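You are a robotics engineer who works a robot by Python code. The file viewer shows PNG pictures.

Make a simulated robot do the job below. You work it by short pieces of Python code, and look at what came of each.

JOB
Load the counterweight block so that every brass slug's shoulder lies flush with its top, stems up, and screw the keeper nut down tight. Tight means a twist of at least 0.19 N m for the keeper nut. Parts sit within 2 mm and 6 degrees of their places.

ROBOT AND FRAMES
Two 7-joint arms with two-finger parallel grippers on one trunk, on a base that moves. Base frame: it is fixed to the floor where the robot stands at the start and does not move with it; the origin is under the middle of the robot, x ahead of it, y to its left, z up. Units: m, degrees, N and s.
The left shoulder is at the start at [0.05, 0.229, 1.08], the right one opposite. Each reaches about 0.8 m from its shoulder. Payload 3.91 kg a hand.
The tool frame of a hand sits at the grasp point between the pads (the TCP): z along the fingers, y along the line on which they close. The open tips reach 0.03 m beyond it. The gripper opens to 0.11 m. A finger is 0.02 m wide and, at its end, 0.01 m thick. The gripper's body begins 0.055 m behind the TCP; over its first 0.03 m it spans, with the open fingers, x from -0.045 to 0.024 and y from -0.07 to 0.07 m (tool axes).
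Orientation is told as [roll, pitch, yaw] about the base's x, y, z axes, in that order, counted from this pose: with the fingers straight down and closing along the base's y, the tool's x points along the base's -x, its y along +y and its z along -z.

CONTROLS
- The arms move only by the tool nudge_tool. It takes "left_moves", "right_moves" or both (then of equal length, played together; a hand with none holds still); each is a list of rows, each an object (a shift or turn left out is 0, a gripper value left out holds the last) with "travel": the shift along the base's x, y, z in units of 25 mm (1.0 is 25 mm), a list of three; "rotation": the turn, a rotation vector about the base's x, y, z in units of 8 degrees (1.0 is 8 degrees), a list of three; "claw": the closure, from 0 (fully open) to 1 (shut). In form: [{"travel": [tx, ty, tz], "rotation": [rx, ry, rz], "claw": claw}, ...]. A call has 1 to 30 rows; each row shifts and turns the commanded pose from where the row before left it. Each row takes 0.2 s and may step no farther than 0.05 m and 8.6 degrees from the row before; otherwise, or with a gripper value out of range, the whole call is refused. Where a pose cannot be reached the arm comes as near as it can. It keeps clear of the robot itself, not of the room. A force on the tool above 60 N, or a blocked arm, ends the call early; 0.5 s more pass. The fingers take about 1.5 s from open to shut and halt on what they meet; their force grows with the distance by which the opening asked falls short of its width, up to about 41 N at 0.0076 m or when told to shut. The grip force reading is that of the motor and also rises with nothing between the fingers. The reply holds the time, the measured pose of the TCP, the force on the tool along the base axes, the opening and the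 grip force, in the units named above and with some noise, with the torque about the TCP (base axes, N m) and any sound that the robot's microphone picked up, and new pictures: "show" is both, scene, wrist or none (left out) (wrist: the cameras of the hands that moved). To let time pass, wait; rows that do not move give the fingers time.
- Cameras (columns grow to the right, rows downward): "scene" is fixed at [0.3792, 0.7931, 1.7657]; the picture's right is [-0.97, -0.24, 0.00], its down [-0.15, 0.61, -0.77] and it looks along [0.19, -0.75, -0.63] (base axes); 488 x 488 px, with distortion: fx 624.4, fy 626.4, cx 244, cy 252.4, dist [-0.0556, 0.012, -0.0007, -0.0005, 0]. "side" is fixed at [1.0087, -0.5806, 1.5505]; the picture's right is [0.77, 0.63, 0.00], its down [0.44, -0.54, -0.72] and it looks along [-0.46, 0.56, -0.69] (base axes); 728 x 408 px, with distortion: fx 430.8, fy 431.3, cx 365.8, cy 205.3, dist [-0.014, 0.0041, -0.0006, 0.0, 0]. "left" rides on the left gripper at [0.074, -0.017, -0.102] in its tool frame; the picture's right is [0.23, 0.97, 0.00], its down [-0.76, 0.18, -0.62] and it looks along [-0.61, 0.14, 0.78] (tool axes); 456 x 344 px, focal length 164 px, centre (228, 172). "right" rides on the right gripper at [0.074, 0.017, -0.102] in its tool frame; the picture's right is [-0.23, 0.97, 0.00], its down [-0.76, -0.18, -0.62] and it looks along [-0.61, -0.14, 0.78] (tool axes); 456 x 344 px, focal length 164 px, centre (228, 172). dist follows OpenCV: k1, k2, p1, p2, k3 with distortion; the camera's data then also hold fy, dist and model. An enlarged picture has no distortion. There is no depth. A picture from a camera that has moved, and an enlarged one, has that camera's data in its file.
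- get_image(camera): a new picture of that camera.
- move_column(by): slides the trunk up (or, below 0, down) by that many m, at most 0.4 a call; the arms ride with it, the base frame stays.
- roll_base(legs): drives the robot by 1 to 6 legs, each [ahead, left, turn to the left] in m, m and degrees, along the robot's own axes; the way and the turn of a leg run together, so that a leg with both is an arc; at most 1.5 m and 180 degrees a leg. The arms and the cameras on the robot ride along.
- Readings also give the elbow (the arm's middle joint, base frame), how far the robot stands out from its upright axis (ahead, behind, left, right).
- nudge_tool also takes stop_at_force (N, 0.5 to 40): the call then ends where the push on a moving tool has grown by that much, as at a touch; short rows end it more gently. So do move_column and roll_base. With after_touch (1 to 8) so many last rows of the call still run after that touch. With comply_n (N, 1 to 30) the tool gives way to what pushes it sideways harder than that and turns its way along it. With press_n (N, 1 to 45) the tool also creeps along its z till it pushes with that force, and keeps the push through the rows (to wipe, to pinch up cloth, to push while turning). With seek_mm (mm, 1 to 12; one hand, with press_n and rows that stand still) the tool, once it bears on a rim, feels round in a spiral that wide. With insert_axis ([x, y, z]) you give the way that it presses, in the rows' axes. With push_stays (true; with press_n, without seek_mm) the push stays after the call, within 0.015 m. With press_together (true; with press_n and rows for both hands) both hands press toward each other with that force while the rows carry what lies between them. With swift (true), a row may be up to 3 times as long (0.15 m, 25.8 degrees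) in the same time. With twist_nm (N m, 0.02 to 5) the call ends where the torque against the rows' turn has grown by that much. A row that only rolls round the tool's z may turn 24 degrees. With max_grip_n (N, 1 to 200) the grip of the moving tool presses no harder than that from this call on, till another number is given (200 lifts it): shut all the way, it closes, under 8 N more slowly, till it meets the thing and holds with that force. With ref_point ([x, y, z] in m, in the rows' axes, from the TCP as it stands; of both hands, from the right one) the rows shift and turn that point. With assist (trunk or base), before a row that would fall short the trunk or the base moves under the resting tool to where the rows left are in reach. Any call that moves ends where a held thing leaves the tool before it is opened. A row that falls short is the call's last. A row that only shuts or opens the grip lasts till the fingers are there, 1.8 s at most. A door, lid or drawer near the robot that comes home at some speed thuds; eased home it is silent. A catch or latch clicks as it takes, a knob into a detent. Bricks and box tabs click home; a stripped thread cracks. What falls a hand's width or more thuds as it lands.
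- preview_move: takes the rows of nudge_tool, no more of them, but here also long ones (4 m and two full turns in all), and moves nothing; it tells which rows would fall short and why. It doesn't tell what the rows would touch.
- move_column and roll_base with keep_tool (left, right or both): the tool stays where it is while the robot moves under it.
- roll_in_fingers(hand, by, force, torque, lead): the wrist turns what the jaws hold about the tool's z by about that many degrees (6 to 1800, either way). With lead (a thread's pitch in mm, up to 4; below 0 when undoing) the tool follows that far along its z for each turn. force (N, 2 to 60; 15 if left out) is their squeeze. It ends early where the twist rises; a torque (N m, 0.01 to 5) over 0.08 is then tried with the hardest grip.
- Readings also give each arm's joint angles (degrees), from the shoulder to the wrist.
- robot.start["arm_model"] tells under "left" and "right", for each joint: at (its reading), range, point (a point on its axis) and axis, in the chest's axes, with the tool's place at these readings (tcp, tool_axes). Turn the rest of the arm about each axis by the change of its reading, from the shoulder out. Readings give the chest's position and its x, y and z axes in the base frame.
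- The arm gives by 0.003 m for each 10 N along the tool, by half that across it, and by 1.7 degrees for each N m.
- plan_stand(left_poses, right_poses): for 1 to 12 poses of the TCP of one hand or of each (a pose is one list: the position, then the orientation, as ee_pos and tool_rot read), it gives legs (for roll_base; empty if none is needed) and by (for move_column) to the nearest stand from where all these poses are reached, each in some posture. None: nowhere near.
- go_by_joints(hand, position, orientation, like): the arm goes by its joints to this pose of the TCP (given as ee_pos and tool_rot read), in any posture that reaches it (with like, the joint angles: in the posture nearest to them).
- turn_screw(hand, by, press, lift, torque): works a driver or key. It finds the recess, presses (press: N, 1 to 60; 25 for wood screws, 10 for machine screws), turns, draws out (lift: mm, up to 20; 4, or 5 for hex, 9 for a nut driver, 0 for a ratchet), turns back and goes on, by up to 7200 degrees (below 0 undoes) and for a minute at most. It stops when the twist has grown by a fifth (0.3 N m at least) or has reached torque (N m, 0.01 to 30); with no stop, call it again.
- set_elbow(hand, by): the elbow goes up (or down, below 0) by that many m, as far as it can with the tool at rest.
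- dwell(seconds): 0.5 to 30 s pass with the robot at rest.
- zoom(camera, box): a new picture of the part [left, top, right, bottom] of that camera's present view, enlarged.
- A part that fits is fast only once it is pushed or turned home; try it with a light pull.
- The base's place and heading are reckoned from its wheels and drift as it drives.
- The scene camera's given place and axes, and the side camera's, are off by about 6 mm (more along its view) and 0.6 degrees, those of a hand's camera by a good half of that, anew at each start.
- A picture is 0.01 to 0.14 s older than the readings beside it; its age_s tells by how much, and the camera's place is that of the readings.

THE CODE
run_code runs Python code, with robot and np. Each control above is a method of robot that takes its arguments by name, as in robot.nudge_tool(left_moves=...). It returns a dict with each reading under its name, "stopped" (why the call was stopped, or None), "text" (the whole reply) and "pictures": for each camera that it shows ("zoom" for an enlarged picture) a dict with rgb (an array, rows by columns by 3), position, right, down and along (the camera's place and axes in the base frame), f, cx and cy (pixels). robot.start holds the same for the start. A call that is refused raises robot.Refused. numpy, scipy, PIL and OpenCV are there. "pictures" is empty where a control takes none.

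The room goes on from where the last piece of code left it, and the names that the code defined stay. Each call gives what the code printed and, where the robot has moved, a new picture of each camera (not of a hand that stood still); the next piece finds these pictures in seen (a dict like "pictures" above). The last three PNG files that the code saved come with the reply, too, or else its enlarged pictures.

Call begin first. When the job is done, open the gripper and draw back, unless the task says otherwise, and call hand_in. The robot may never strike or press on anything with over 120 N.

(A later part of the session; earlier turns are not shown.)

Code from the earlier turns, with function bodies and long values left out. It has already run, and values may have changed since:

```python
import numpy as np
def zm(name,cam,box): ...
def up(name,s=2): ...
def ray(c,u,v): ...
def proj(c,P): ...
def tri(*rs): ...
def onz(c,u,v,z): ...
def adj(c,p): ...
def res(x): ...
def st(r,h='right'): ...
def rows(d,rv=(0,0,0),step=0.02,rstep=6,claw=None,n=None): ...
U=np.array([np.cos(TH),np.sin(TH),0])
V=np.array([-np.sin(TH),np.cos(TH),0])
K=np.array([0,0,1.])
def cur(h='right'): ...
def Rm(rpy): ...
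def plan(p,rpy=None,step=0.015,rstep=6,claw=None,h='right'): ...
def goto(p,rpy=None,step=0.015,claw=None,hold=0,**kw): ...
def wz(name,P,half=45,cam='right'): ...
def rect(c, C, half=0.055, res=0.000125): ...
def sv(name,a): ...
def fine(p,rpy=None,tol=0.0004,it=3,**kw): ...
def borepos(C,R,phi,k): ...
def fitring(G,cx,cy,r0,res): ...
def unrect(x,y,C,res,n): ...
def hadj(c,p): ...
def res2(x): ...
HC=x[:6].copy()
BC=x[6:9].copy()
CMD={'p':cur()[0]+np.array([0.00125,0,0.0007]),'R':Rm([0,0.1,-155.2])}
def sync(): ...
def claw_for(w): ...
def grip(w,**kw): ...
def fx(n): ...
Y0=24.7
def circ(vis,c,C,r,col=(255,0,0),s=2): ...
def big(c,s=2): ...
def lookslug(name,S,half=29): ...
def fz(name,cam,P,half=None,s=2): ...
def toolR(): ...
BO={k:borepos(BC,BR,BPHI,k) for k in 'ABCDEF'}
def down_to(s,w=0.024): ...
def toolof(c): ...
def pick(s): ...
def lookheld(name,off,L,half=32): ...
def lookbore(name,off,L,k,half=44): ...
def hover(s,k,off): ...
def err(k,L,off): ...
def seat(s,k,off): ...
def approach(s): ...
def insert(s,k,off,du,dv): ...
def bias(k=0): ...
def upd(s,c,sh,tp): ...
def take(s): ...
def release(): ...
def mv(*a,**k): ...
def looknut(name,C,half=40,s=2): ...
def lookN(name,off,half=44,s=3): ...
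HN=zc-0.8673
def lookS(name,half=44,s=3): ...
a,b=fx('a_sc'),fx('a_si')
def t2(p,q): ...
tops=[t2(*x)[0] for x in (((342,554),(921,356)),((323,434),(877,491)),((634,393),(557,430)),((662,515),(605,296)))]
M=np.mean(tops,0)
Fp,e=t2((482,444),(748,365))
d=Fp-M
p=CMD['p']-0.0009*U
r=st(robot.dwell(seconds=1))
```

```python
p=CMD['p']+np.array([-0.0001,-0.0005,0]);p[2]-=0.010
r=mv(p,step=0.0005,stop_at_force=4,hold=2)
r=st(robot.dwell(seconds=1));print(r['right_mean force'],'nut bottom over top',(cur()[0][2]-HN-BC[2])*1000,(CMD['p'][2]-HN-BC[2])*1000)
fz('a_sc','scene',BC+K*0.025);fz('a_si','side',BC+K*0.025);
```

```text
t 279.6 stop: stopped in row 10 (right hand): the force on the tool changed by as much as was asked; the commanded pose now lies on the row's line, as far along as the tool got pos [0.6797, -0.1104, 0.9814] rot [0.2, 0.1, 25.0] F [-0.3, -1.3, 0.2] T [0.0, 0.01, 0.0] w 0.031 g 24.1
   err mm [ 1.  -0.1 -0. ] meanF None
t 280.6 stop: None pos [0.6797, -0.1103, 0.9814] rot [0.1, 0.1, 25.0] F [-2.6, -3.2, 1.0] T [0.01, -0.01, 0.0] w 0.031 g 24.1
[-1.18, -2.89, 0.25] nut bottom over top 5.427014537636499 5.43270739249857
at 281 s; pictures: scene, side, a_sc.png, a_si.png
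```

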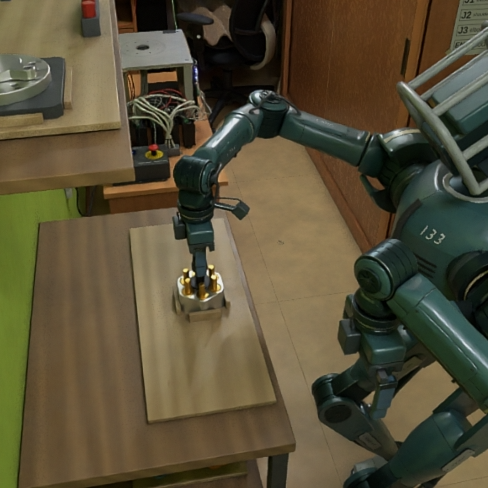

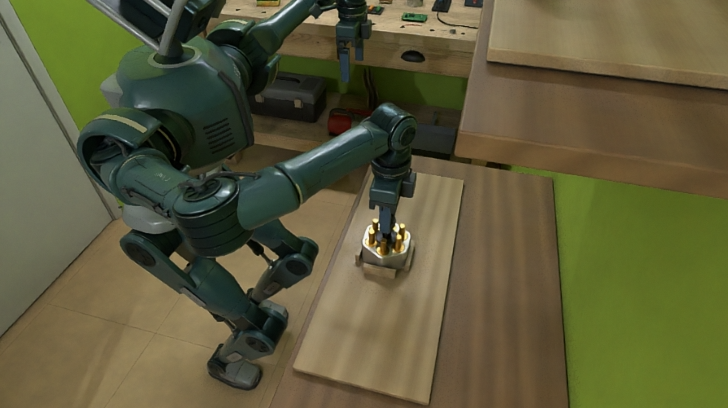

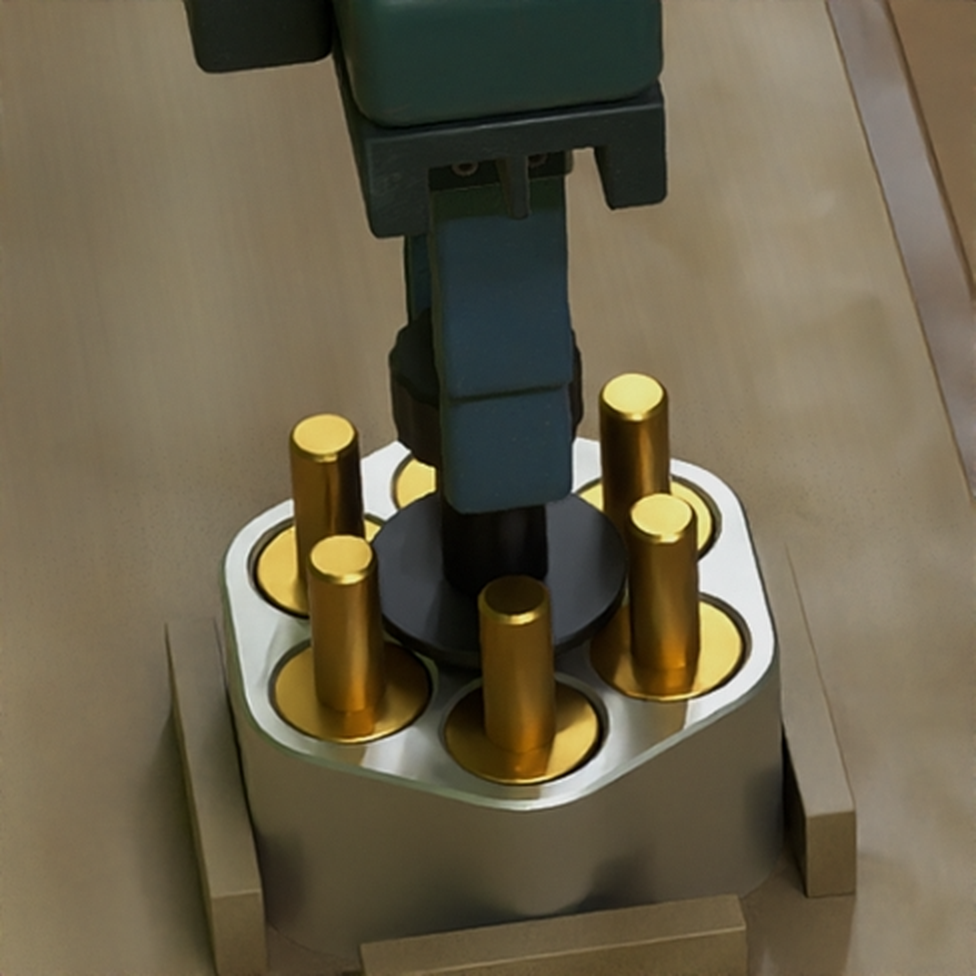

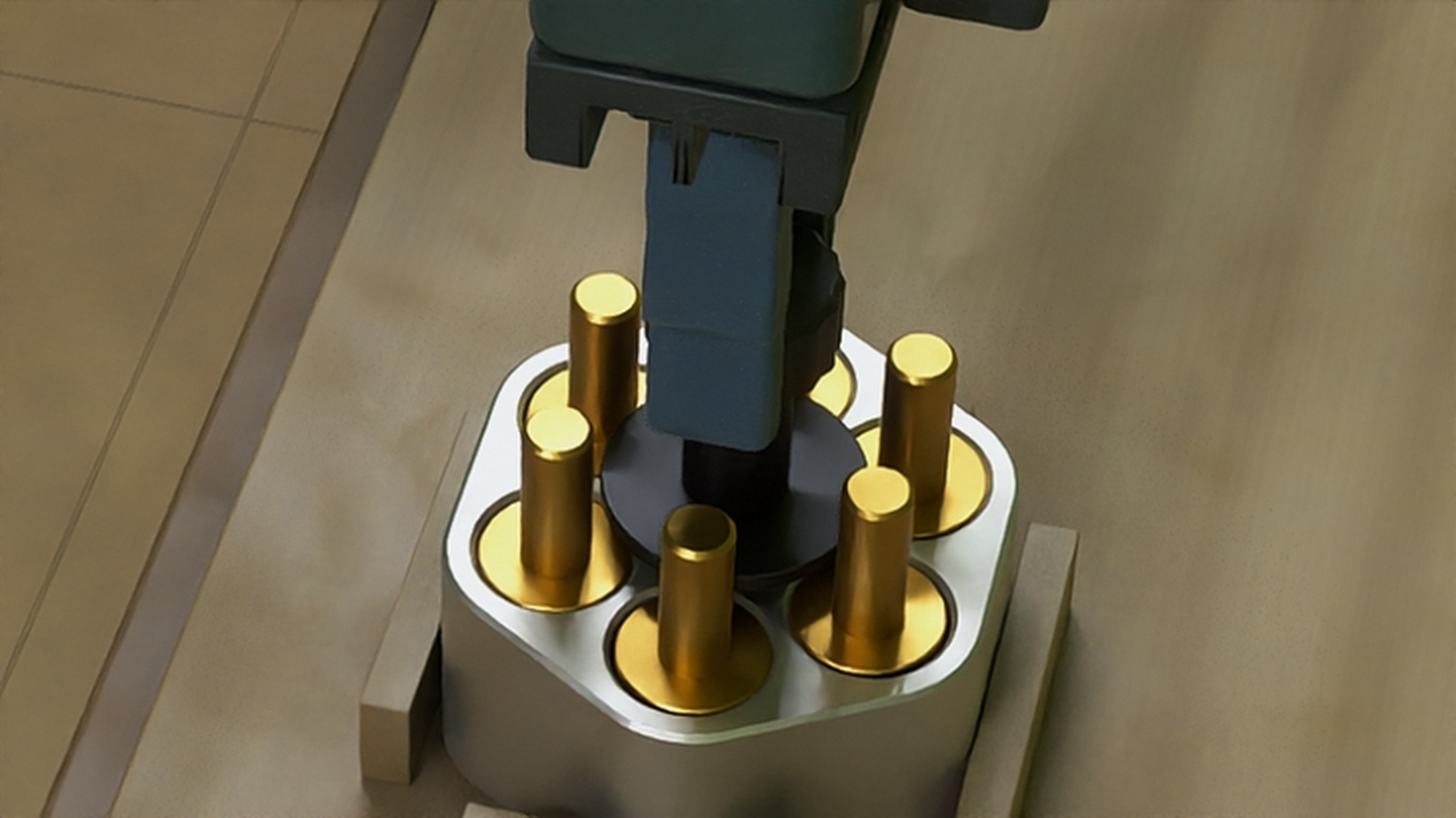

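```python
r=mv(CMD['p']+np.array([-0.0002,-0.0005,0]),hold=4)
def turn(deg,per=7.5,hold=3,dz=0,**kw):
    n=int(np.ceil(abs(deg)/per))
    m=rows([0,0,dz],[0,0,-deg],n=n)+[{} for _ in range(hold)]
    r=st(robot.nudge_tool(right_moves=m,**kw))
    extra=[l for l in r['text'].split('\n') if not l.startswith(('left','right_','clock','trunk','robot x','stands','chest'))]
    print('   meanF',r.get('right_mean force'),'gap mm',round((cur()[0][2]-HN-BC[2])*1000,1),extra)
    return r
for i in range(3):
    r=turn(90,press_n=4,twist_nm=0.12)
    if r['stopped']:break
fz('a_sc','scene',BC+K*0.025);fz('a_si','side',BC+K*0.025);
```

```text
t 281.6 stop: None pos [0.6797, -0.1104, 0.9814] rot [0.2, 0.1, 25.0] F [-0.4, 0.2, 1.0] T [-0.04, -0.01, -0.01] w 0.031 g 24.6
   err mm [ 1.2  0.4 -0. ] meanF [-0.17, -0.53, 0.06]
t 284.8 stop: None pos [0.6798, -0.1099, 0.9811] rot [0.2, 0.1, -65.4] F [0.8, -0.5, 2.9] T [-0.01, 0.01, 0.03] w 0.031 g 24.5
   meanF [0.85, -0.17, 3.21] gap mm 5.1 ["right joints allow a turn about the tool's z of: [220.0, -140.0]"]
t 288.0 stop: None pos [0.6787, -0.1102, 0.9821] rot [0.1, 0.2, -155.6] F [2.0, 1.1, 3.1] T [-0.02, 0.02, 0.02] w 0.031 g 24.5
   meanF [2.94, 1.07, 2.99] gap mm 6.1 ["right joints allow a turn about the tool's z of: [130.0, -230.0]"]
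t 291.2 stop: None pos [0.6785, -0.1106, 0.9818] rot [0.1, 0.2, 114.3] F [3.1, -1.2, 3.0] T [-0.04, 0.04, 0.03] w 0.031 g 24.5
   meanF [3.1, -1.24, 3.09] gap mm 5.8 ["right joints allow a turn about the tool's z of: [30.0, -320.0]"]
at 291 s; pictures: scene, right, side, a_sc.png, a_si.png
```

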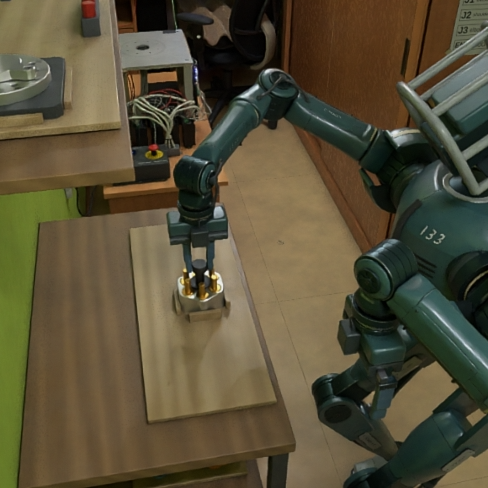

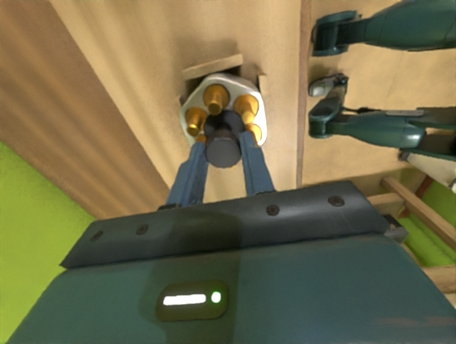

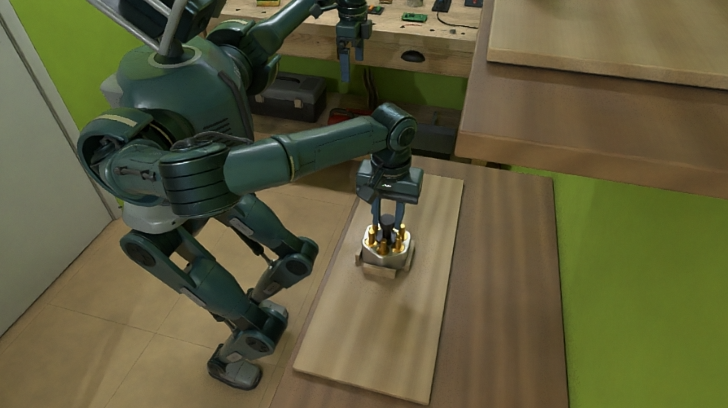

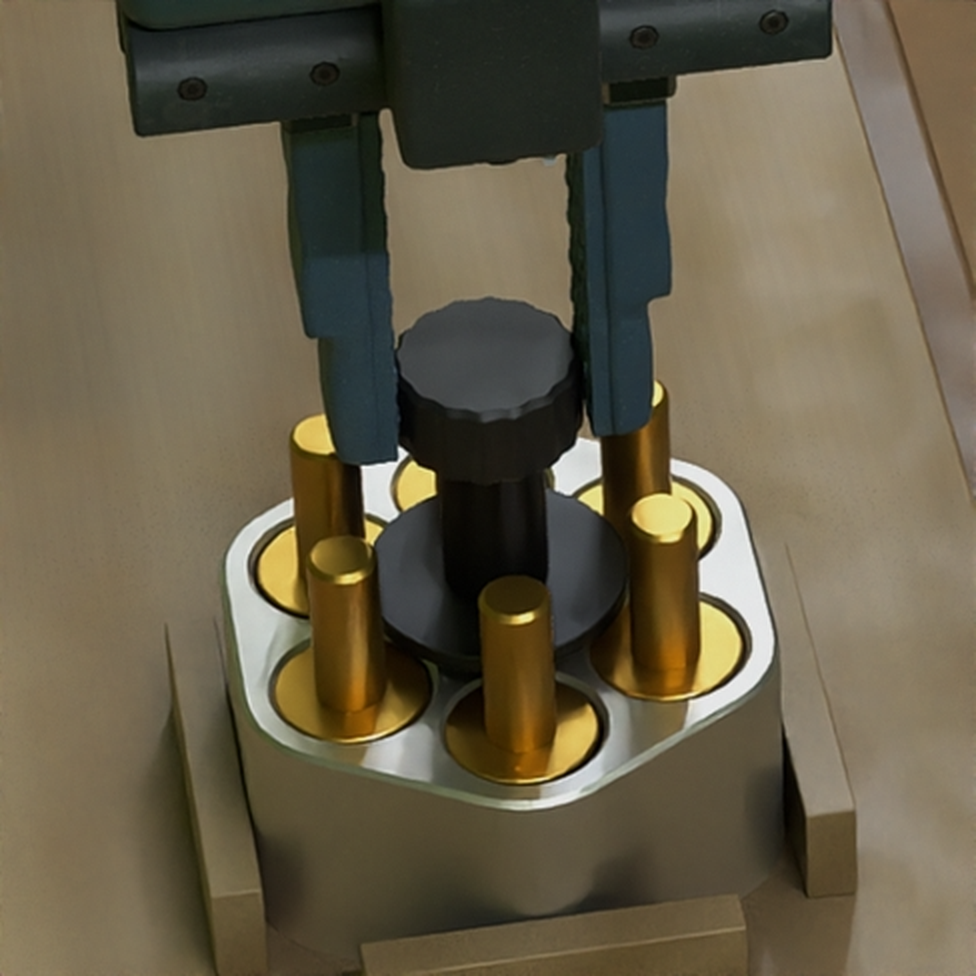

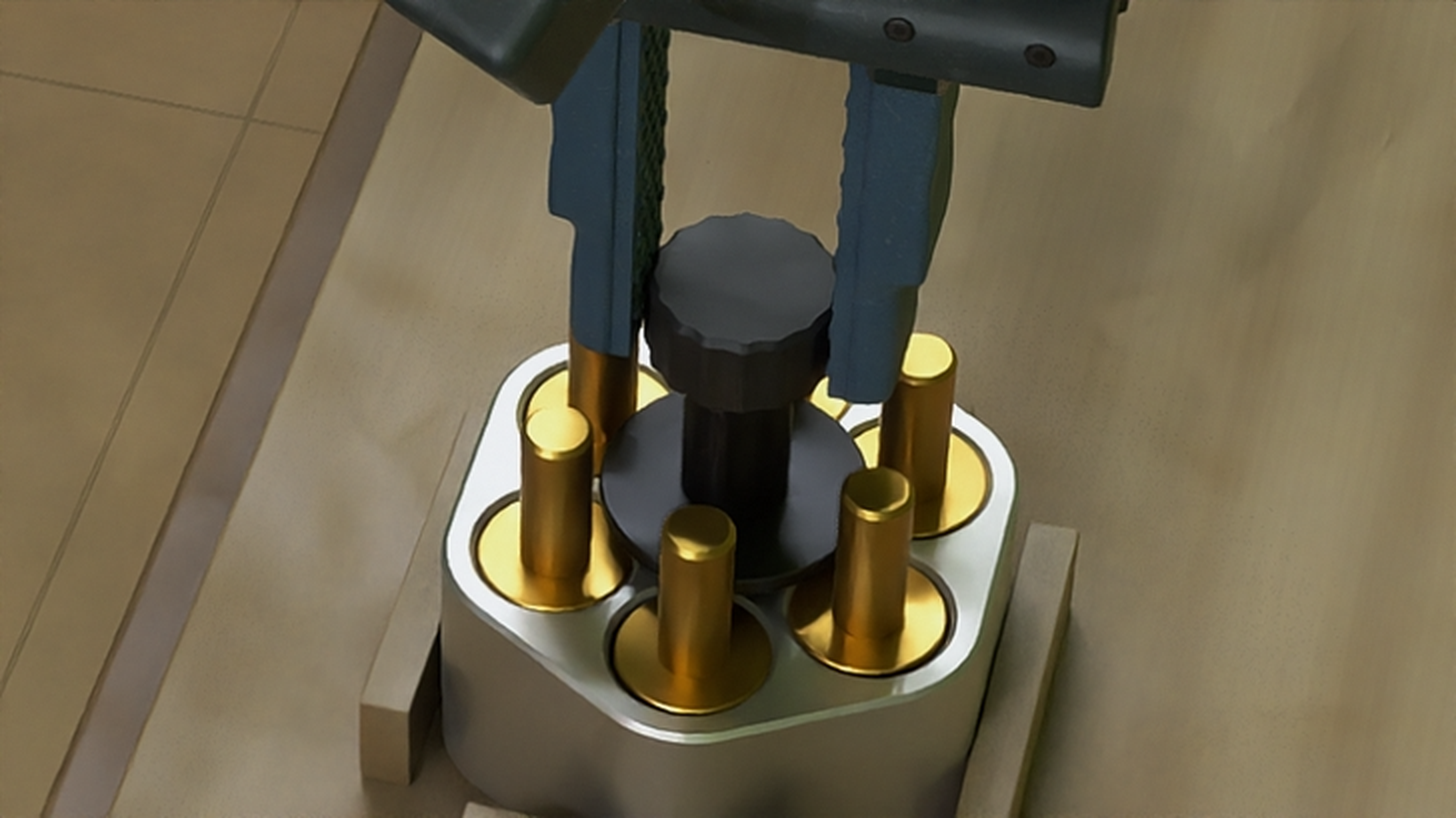

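```python
def flange(tag):
    c=fz(tag,'side',BC+K*0.025);return c
TOT=270
def back(deg,dz=0.0008,dxy=(0,0)):
    grip(0.040)
    r=st(robot.nudge_tool(right_moves=rows([dxy[0],dxy[1],dz],n=1)+[{}]))
    n=int(np.ceil(deg/12))
    r=st(robot.nudge_tool(right_moves=rows([0,0,0],[0,0,deg],n=n)+[{},{}]))
    return r
r=back(270,dxy=(0.0003,0))
flange('f1')
grip(0,max_grip_n=30)
r=st(robot.nudge_tool(right_moves=[{}]*4));print(r['right_mean force'])
for i in range(3):
    r=turn(90,press_n=4,twist_nm=0.12)
    if r['stopped']:break
    TOT+=90
flange('f2');print(TOT)
```

```text
t 293.1 stop: None pos [0.6786, -0.1106, 0.9818] rot [0.2, 0.2, 114.2] F [0.0, -0.7, -0.3] T [0.01, 0.02, -0.01] w 0.0402 g 0.1
t 293.5 stop: None pos [0.6812, -0.1109, 0.9787] rot [0.2, 0.3, 114.8] F [-0.1, -0.5, -0.4] T [0.02, -0.01, -0.03] w 0.0402 g 0.1
t 298.7 stop: None pos [0.6812, -0.1105, 0.9789] rot [0.0, 0.2, 24.9] F [0.4, -0.4, 1.1] T [-0.01, 0.03, -0.02] w 0.0402 g 0.0
t 299.9 stop: None pos [0.6812, -0.1106, 0.979] rot [0.0, 0.2, 24.8] F [0.7, 0.8, 0.4] T [0.02, -0.03, 0.03] w 0.031 g 27.7
t 300.8 stop: None pos [0.6812, -0.1106, 0.979] rot [0.0, 0.2, 24.8] F [0.4, 0.1, -0.3] T [0.02, -0.01, -0.02] w 0.031 g 27.7
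[-0.03, 0.11, -0.07]
t 304.0 stop: None pos [0.681, -0.1107, 0.9787] rot [0.1, 0.1, -65.5] F [0.7, -0.9, 6.0] T [-0.12, 0.06, 0.04] w 0.031 g 27.6
   meanF [0.39, -0.24, 3.41] gap mm 2.7 ["right joints allow a turn about the tool's z of: [210.0, -140.0]"]
t 307.2 stop: None pos [0.6809, -0.1106, 0.9784] rot [0.1, 0.1, -155.1] F [0.4, -1.8, 4.7] T [-0.04, 0.05, 0.04] w 0.031 g 27.5
   meanF [0.29, -1.13, 4.14] gap mm 2.4 ["right joints allow a turn about the tool's z of: [120.0, -230.0]"]
t 310.4 stop: None pos [0.68, -0.1102, 0.98] rot [0.2, 0.1, 114.7] F [0.1, -0.2, 2.7] T [-0.03, 0.04, 0.04] w 0.031 g 27.6
   meanF [0.43, -0.4, 4.09] gap mm 4.0 ["right joints allow a turn about the tool's z of: [30.0, -320.0]"]
540
at 310 s; pictures: scene, side, f1.png, f2.png
```

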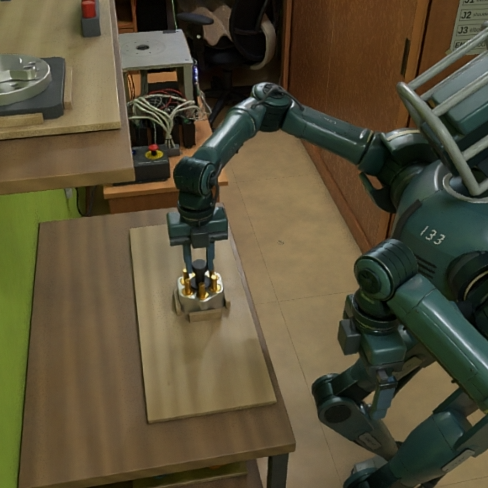

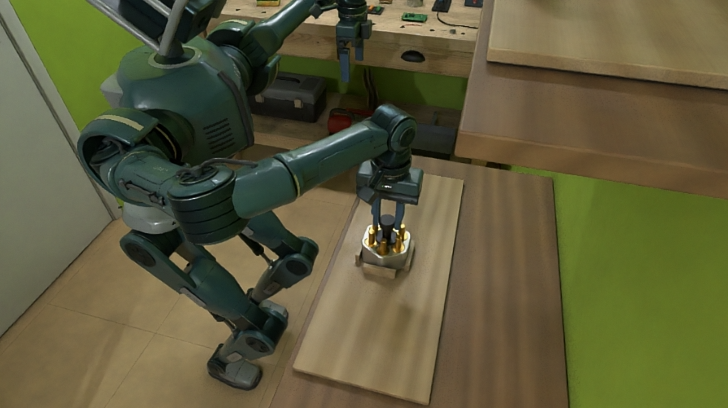

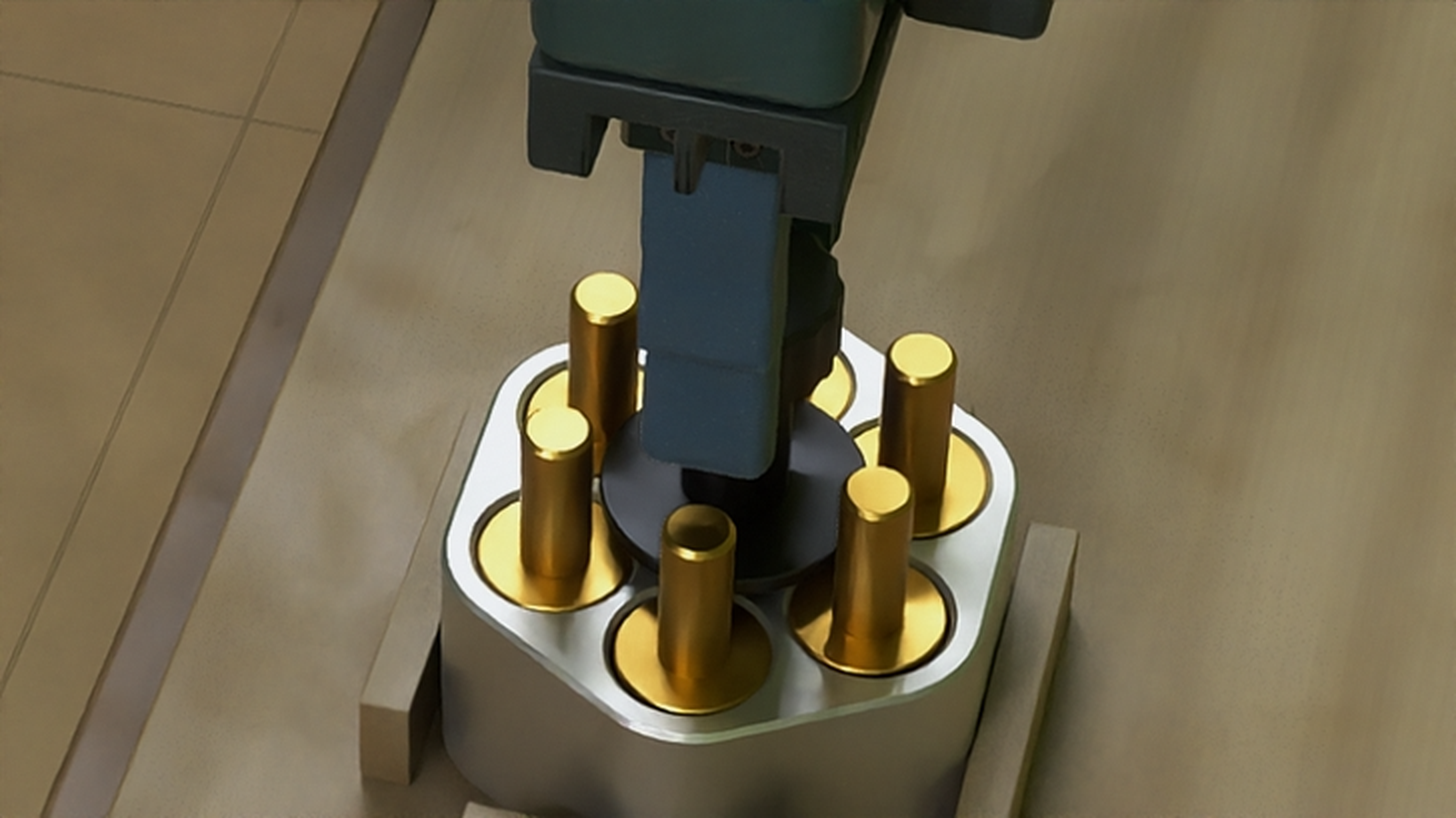

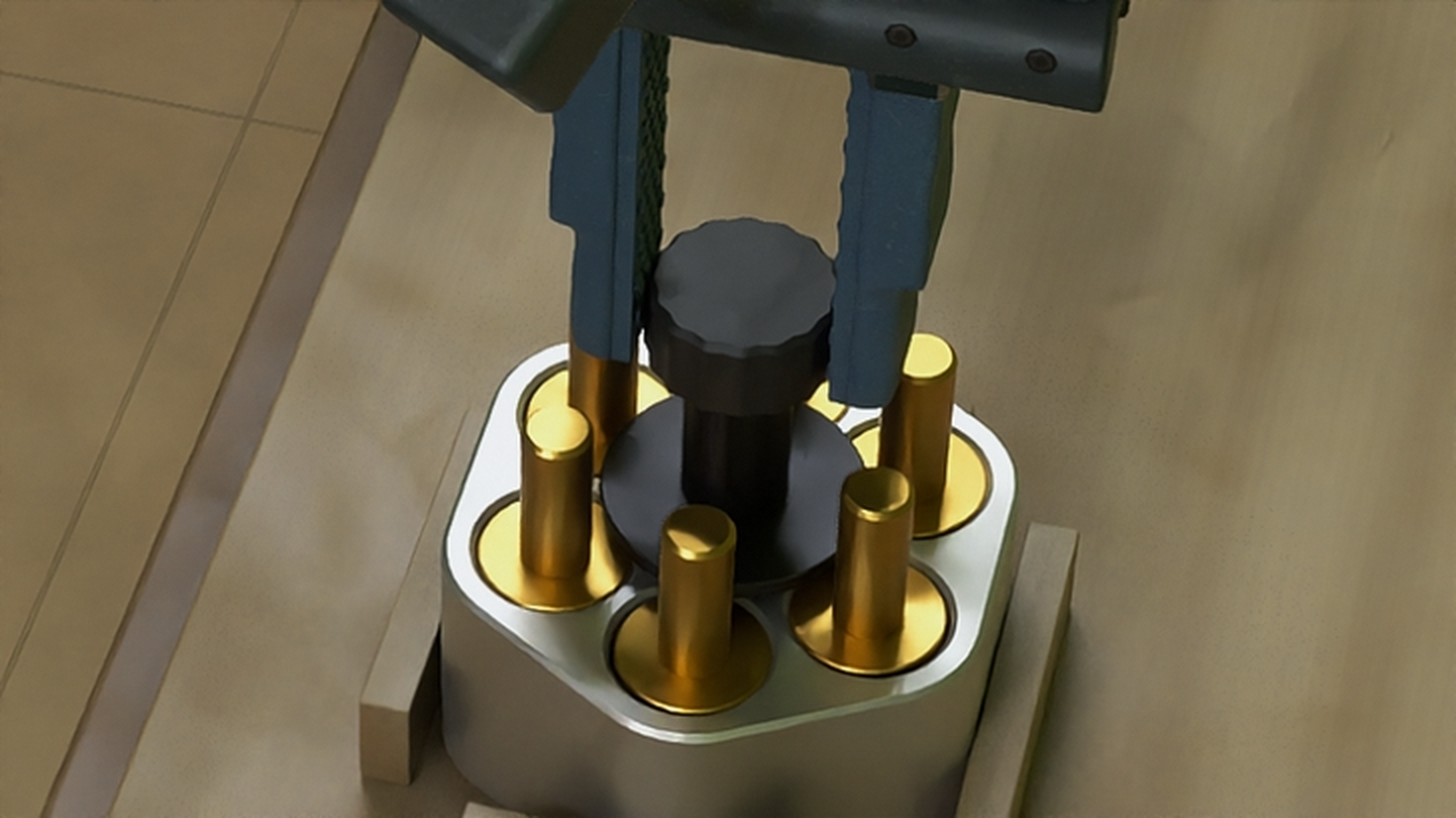

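```python
def zat(c,u,v,C):
    o,d=ray(c,u/2,v/2);t=((C-o)[:2]@d[:2])/(d[:2]@d[:2]);return o+t*d
c=fx('f2');print('knob top',zat(c,744,284,M), 'stem tops',M[2],'expected seated',M[2]-0.030+0.0503)
r=back(270,dz=0.001)
grip(0,max_grip_n=18)
for i in range(3):
    r=turn(90,per=5,press_n=4,twist_nm=0.1)
    if r['stopped']:break
    TOT+=90
flange('f3');fz('f3s','scene',BC+K*0.025);print(TOT)
```

```text
knob top [ 0.68057361 -0.11022172  0.96220087] stem tops 0.9414133868864272 expected seated 0.9617133868864272
t 311.4 stop: None pos [0.6806, -0.1093, 0.9778] rot [0.2, 0.2, 114.7] F [-0.7, -0.3, -0.2] T [0.0, -0.03, -0.02] w 0.0399 g 0.0
t 311.9 stop: None pos [0.6806, -0.1112, 0.9785] rot [0.2, 0.1, 114.7] F [-0.3, -0.1, -0.4] T [0.01, 0.04, 0.0] w 0.0399 g 0.0
t 317.0 stop: None pos [0.6809, -0.1112, 0.9784] rot [0.4, 0.0, 25.0] F [0.1, 1.1, -0.4] T [-0.02, -0.02, 0.01] w 0.0399 g 0.1
t 318.4 stop: None pos [0.6809, -0.1112, 0.9784] rot [0.3, 0.0, 25.0] F [-0.6, 0.5, -1.2] T [-0.04, 0.01, 0.01] w 0.0312 g 15.0
t 322.8 stop: None pos [0.6806, -0.1115, 0.978] rot [0.5, 0.0, -65.1] F [1.1, -0.5, 4.1] T [-0.05, 0.05, 0.05] w 0.0312 g 15.1
   meanF [0.92, 0.06, 3.67] gap mm 2.0 ["right joints allow a turn about the tool's z of: [210.0, -140.0]"]
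t 327.2 stop: None pos [0.6805, -0.1095, 0.9775] rot [0.4, 0.2, -155.0] F [0.2, -0.3, 2.7] T [-0.04, 0.07, 0.05] w 0.0312 g 14.6
   meanF [0.05, -0.51, 3.96] gap mm 1.5 ["right joints allow a turn about the tool's z of: [110.0, -230.0]"]
t 331.6 stop: None pos [0.6808, -0.1092, 0.9772] rot [0.4, 0.2, 114.9] F [0.8, -0.4, 3.4] T [-0.03, 0.02, 0.05] w 0.0312 g 15.4
   meanF [0.51, -0.15, 4.2] gap mm 1.2 ["right joints allow a turn about the tool's z of: [20.0, -320.0]"]
810
at 332 s; pictures: scene, side, f3.png, f3s.png
```

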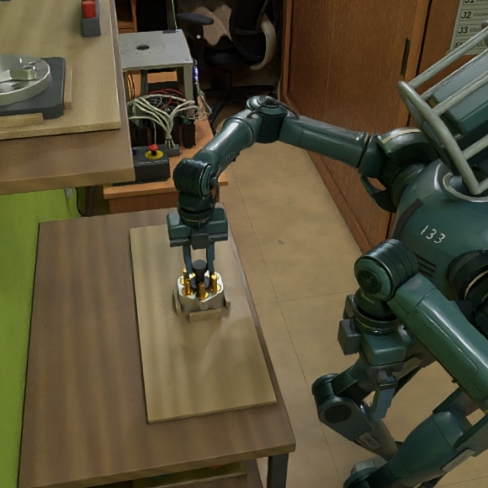

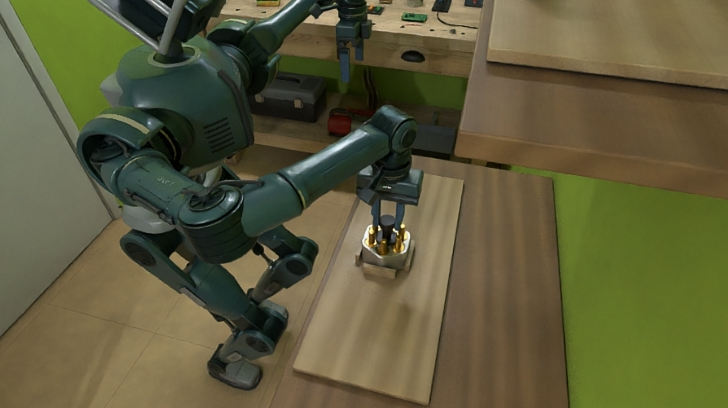

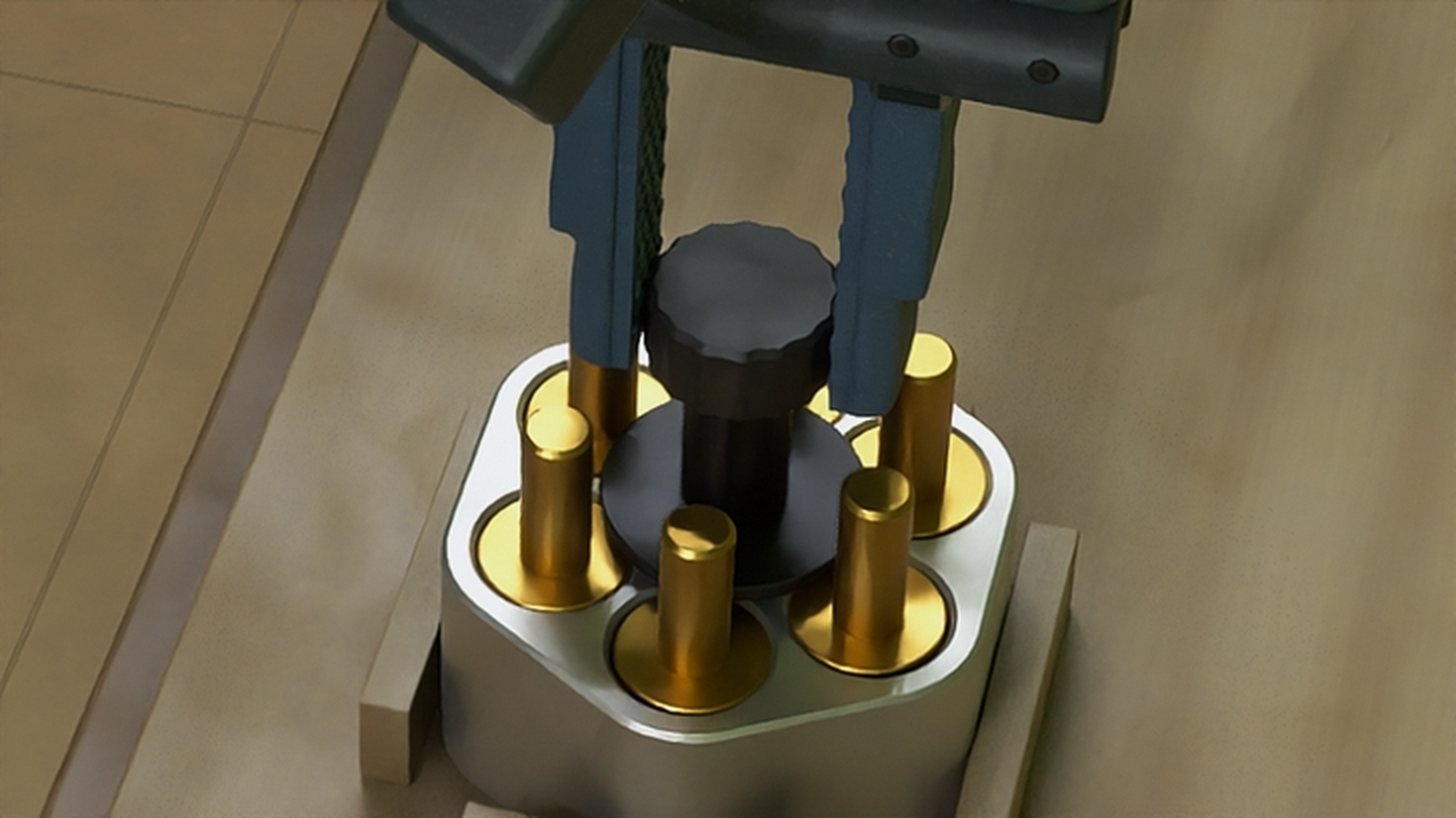

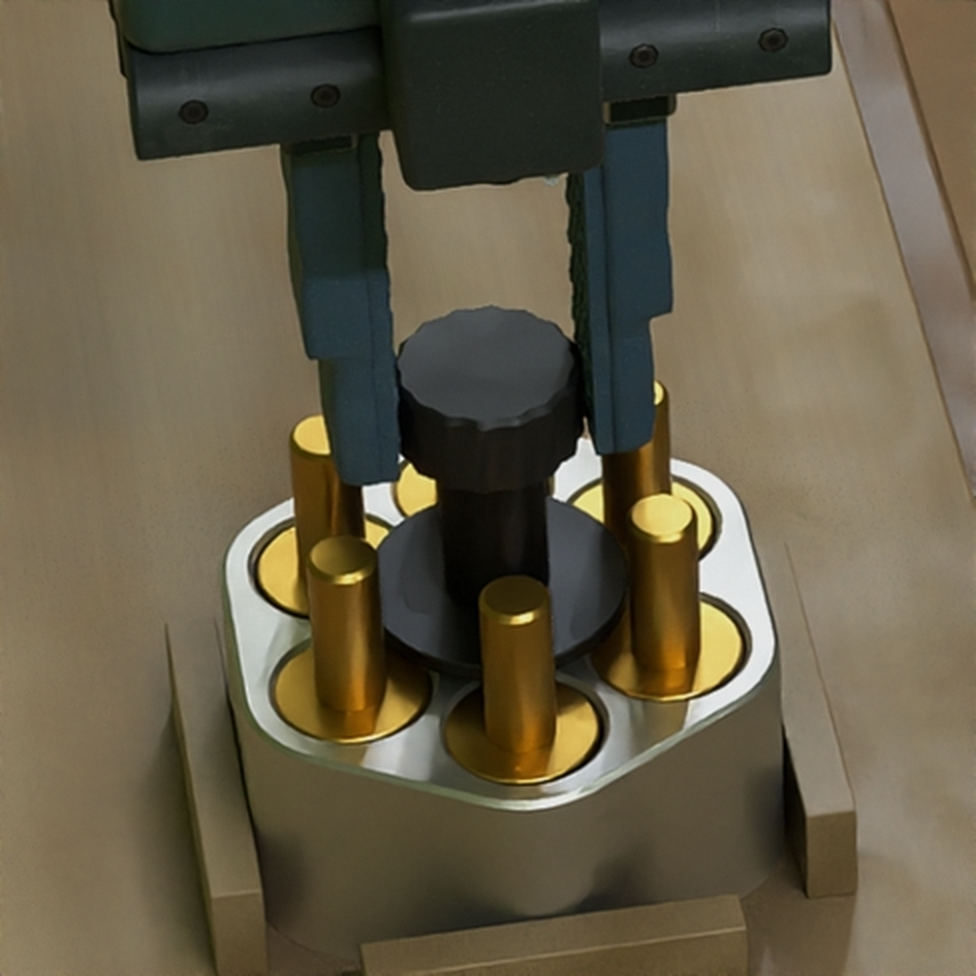

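```python
a,b=fx('f3s'),fx('f3')
print('knob top',t2((489,363),(744,288)),'flange top',t2((502,583),(734,489)),'flange top seated ~',M[2]-0.030+0.0025)
r=back(270,dz=0.0022)
r=st(robot.nudge_tool(right_moves=rows([0,0,0],[-0.35,-0.1,0],n=1)+[{},{}]))
grip(0,max_grip_n=18)
for i in range(4):
    r=turn(67.5,per=2.5,press_n=3,twist_nm=0.1)
    if r['stopped']:break
    TOT+=67.5
flange('f4');fz('f4s','scene',BC+K*0.025);print(TOT)
```

```text
knob top (array([ 0.68131551, -0.11219519,  0.96355255]), [0.0005619712771212439, 0.000561971277121413]) flange top (array([ 0.68087799, -0.11186145,  0.91507447]), [0.000500717326080299, 0.0005007173260803478]) flange top seated ~ 0.9139133868864271
t 332.6 stop: None pos [0.6793, -0.1109, 0.9741] rot [0.4, 0.2, 114.9] F [1.2, 0.2, 0.2] T [0.0, -0.01, -0.04] w 0.0401 g 0.1
t 333.2 stop: None pos [0.6793, -0.1105, 0.9765] rot [0.4, 0.1, 114.9] F [-0.6, 0.2, 0.1] T [0.03, 0.0, 0.02] w 0.0401 g 0.0
t 338.2 stop: None pos [0.6795, -0.1108, 0.9768] rot [0.3, 0.0, 24.6] F [0.5, 0.4, -1.2] T [0.0, 0.02, -0.03] w 0.0401 g 0.0
t 338.9 stop: None pos [0.6805, -0.1094, 0.9775] rot [0.0, 0.0, 24.6] F [-0.1, 0.1, -0.5] T [0.01, -0.01, -0.01] w 0.0401 g 0.0
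t 340.3 stop: None pos [0.6806, -0.1095, 0.9776] rot [0.0, 0.0, 24.6] F [-0.2, 0.1, 0.7] T [0.03, -0.01, -0.02] w 0.0312 g 15.2
t 346.5 stop: None pos [0.6805, -0.1097, 0.9774] rot [-0.1, -0.1, -42.7] F [0.2, 0.0, 3.1] T [-0.03, 0.01, 0.06] w 0.0312 g 14.9
   meanF [0.29, -0.1, 3.28] gap mm 1.4 ["right joints allow a turn about the tool's z of: [230.0, -110.0]"]
t 352.7 stop: None pos [0.6803, -0.1098, 0.9771] rot [-0.1, 0.0, -110.2] F [1.1, 0.3, 4.2] T [0.01, 0.06, 0.04] w 0.0312 g 15.2
   meanF [0.5, 0.21, 2.89] gap mm 1.1 ["right joints allow a turn about the tool's z of: [160.0, -180.0]"]
t 358.9 stop: None pos [0.6801, -0.1103, 0.9763] rot [-0.1, 0.0, -177.8] F [0.1, 0.7, 3.0] T [0.0, 0.01, 0.02] w 0.0312 g 15.4
   meanF [0.28, 0.34, 1.99] gap mm 0.3 ["right joints allow a turn about the tool's z of: [90.0, -250.0]"]
t 365.1 stop: None pos [0.6801, -0.1101, 0.9761] rot [-0.1, 0.0, 114.8] F [1.3, 0.8, 3.7] T [-0.04, 0.06, 0.01] w 0.0312 g 15.6
   meanF [0.63, 0.49, 2.97] gap mm 0.1 ["right joints allow a turn about the tool's z of: [20.0, -320.0]"]
1080.0
at 365 s; pictures: scene, side, f4.png, f4s.png
```

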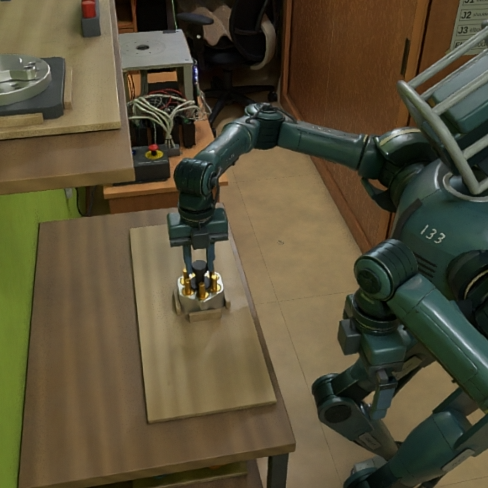

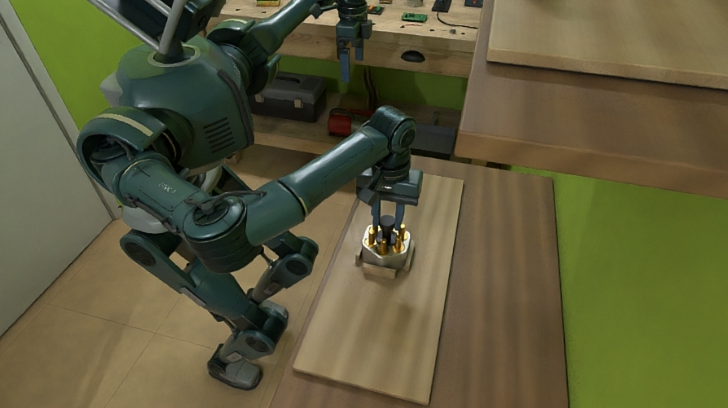

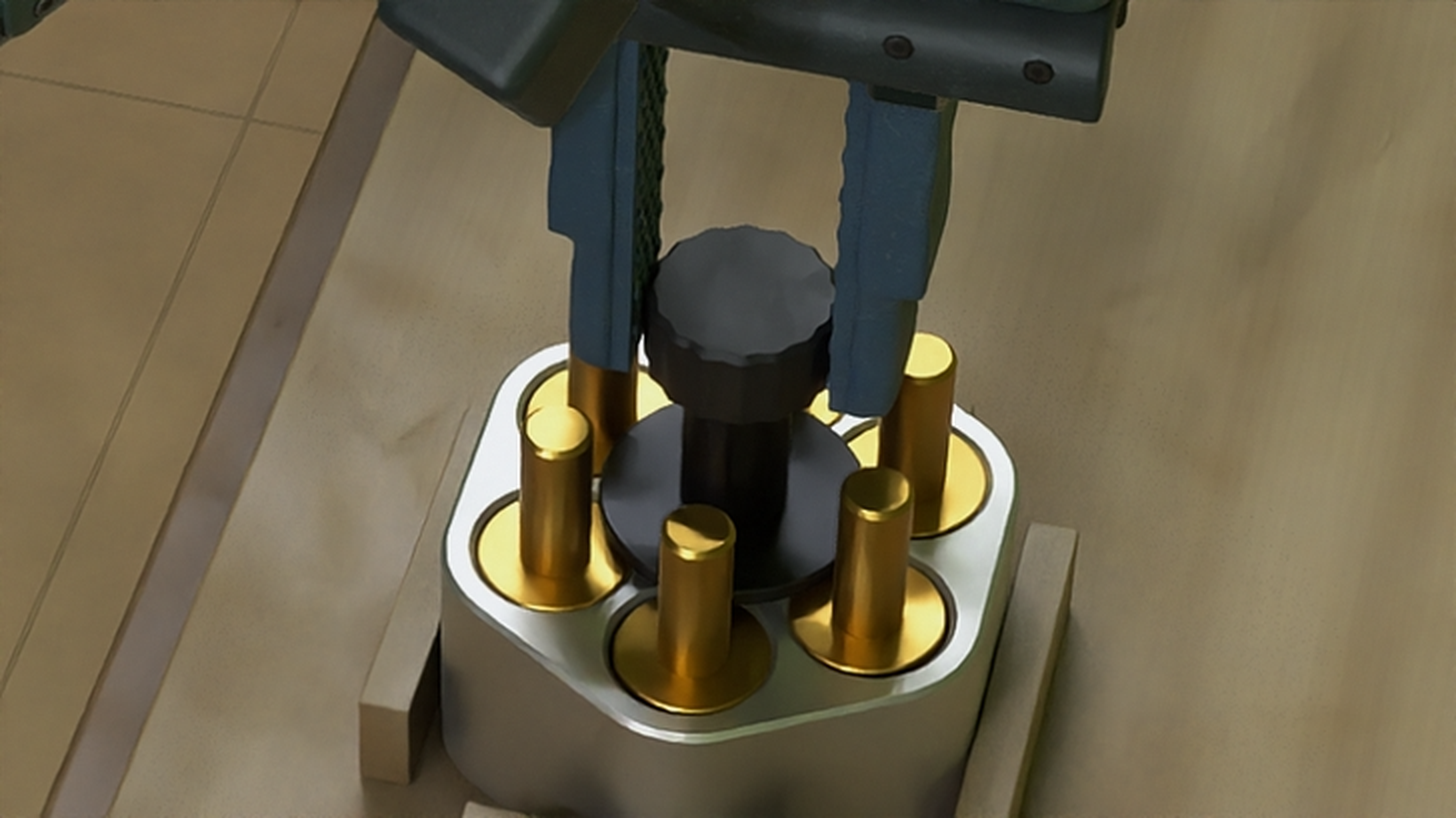

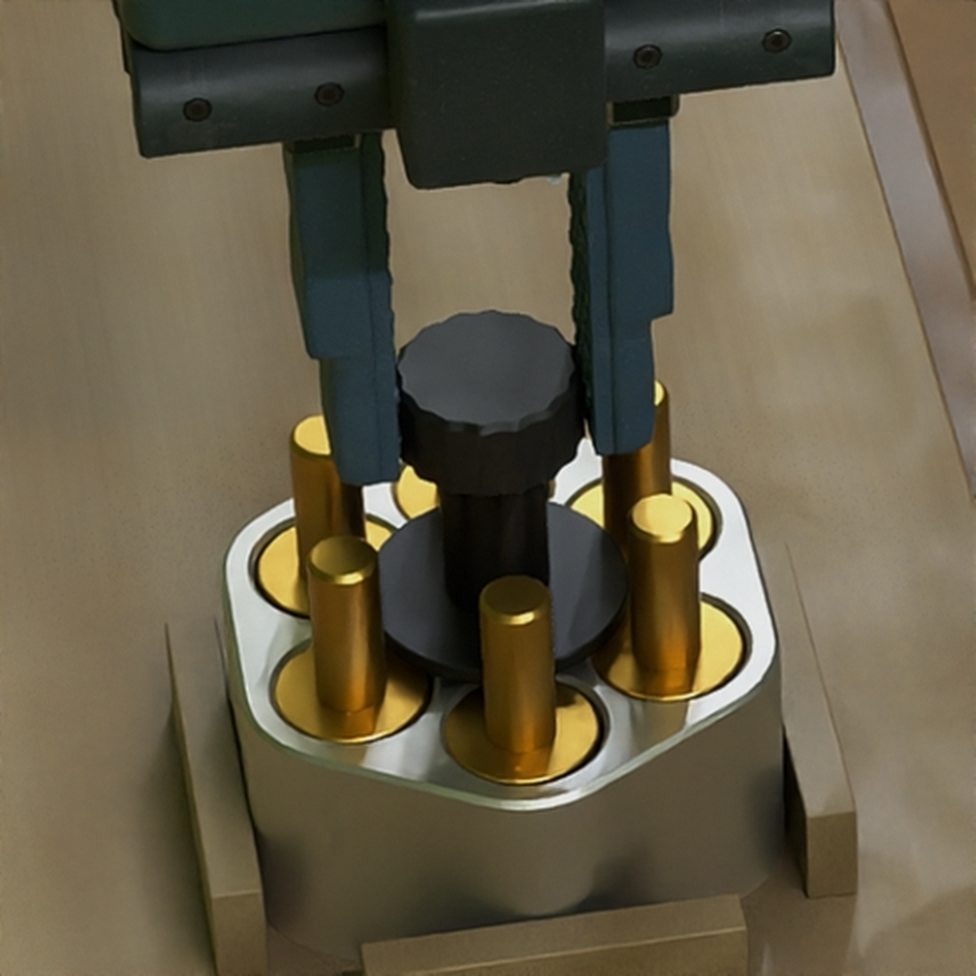

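```python
r=back(270,dz=0.002)
grip(0,max_grip_n=18)
for i in range(4):
    r=turn(67.5,per=2.5,press_n=3,twist_nm=0.1)
    if r['stopped']:break
    TOT+=67.5
flange('f5');print(TOT)
```

```text
t 366.1 stop: None pos [0.6809, -0.1112, 0.9747] rot [-0.1, 0.0, 114.8] F [-0.7, -0.6, -0.1] T [-0.04, 0.01, 0.02] w 0.0402 g 0.0
t 366.6 stop: None pos [0.6791, -0.1123, 0.9764] rot [-0.1, 0.0, 114.8] F [0.8, 0.1, 1.0] T [-0.02, -0.01, -0.02] w 0.0402 g 0.1
t 371.7 stop: None pos [0.68, -0.1116, 0.9786] rot [0.1, 0.1, 24.8] F [0.1, 0.4, 0.9] T [-0.01, -0.01, 0.02] w 0.0402 g 0.1
t 373.1 stop: None pos [0.68, -0.1102, 0.9777] rot [0.0, 0.1, 24.8] F [0.4, 0.3, 0.5] T [0.0, 0.02, 0.03] w 0.0314 g 14.9
t 379.3 stop: None pos [0.68, -0.1104, 0.9774] rot [-0.1, 0.1, -42.5] F [0.8, -0.3, 3.2] T [-0.05, 0.04, 0.07] w 0.0314 g 15.1
   meanF [0.78, -0.12, 2.88] gap mm 1.4 ["right joints allow a turn about the tool's z of: [230.0, -110.0]"]
t 385.5 stop: None pos [0.6798, -0.1104, 0.9772] rot [-0.1, 0.0, -110.4] F [1.4, 0.4, 2.2] T [0.01, 0.01, 0.03] w 0.0314 g 14.4
   meanF [0.39, 0.69, 2.89] gap mm 1.2 ["right joints allow a turn about the tool's z of: [160.0, -180.0]"]
t 391.7 stop: None pos [0.6793, -0.1104, 0.9772] rot [-0.2, 0.1, -177.7] F [0.4, 0.5, 3.5] T [-0.02, 0.02, 0.01] w 0.0314 g 15.0
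   meanF [-0.16, 0.01, 2.79] gap mm 1.2 ["right joints allow a turn about the tool's z of: [90.0, -250.0]"]
t 397.9 stop: None pos [0.6794, -0.1102, 0.977] rot [-0.1, 0.0, 114.7] F [-0.9, 0.9, 2.4] T [-0.01, 0.05, 0.03] w 0.0314 g 14.4
   meanF [-0.34, -0.19, 2.74] gap mm 1.0 ["right joints allow a turn about the tool's z of: [20.0, -320.0]"]
1350.0
at 398 s; pictures: scene, side, f5.png
```

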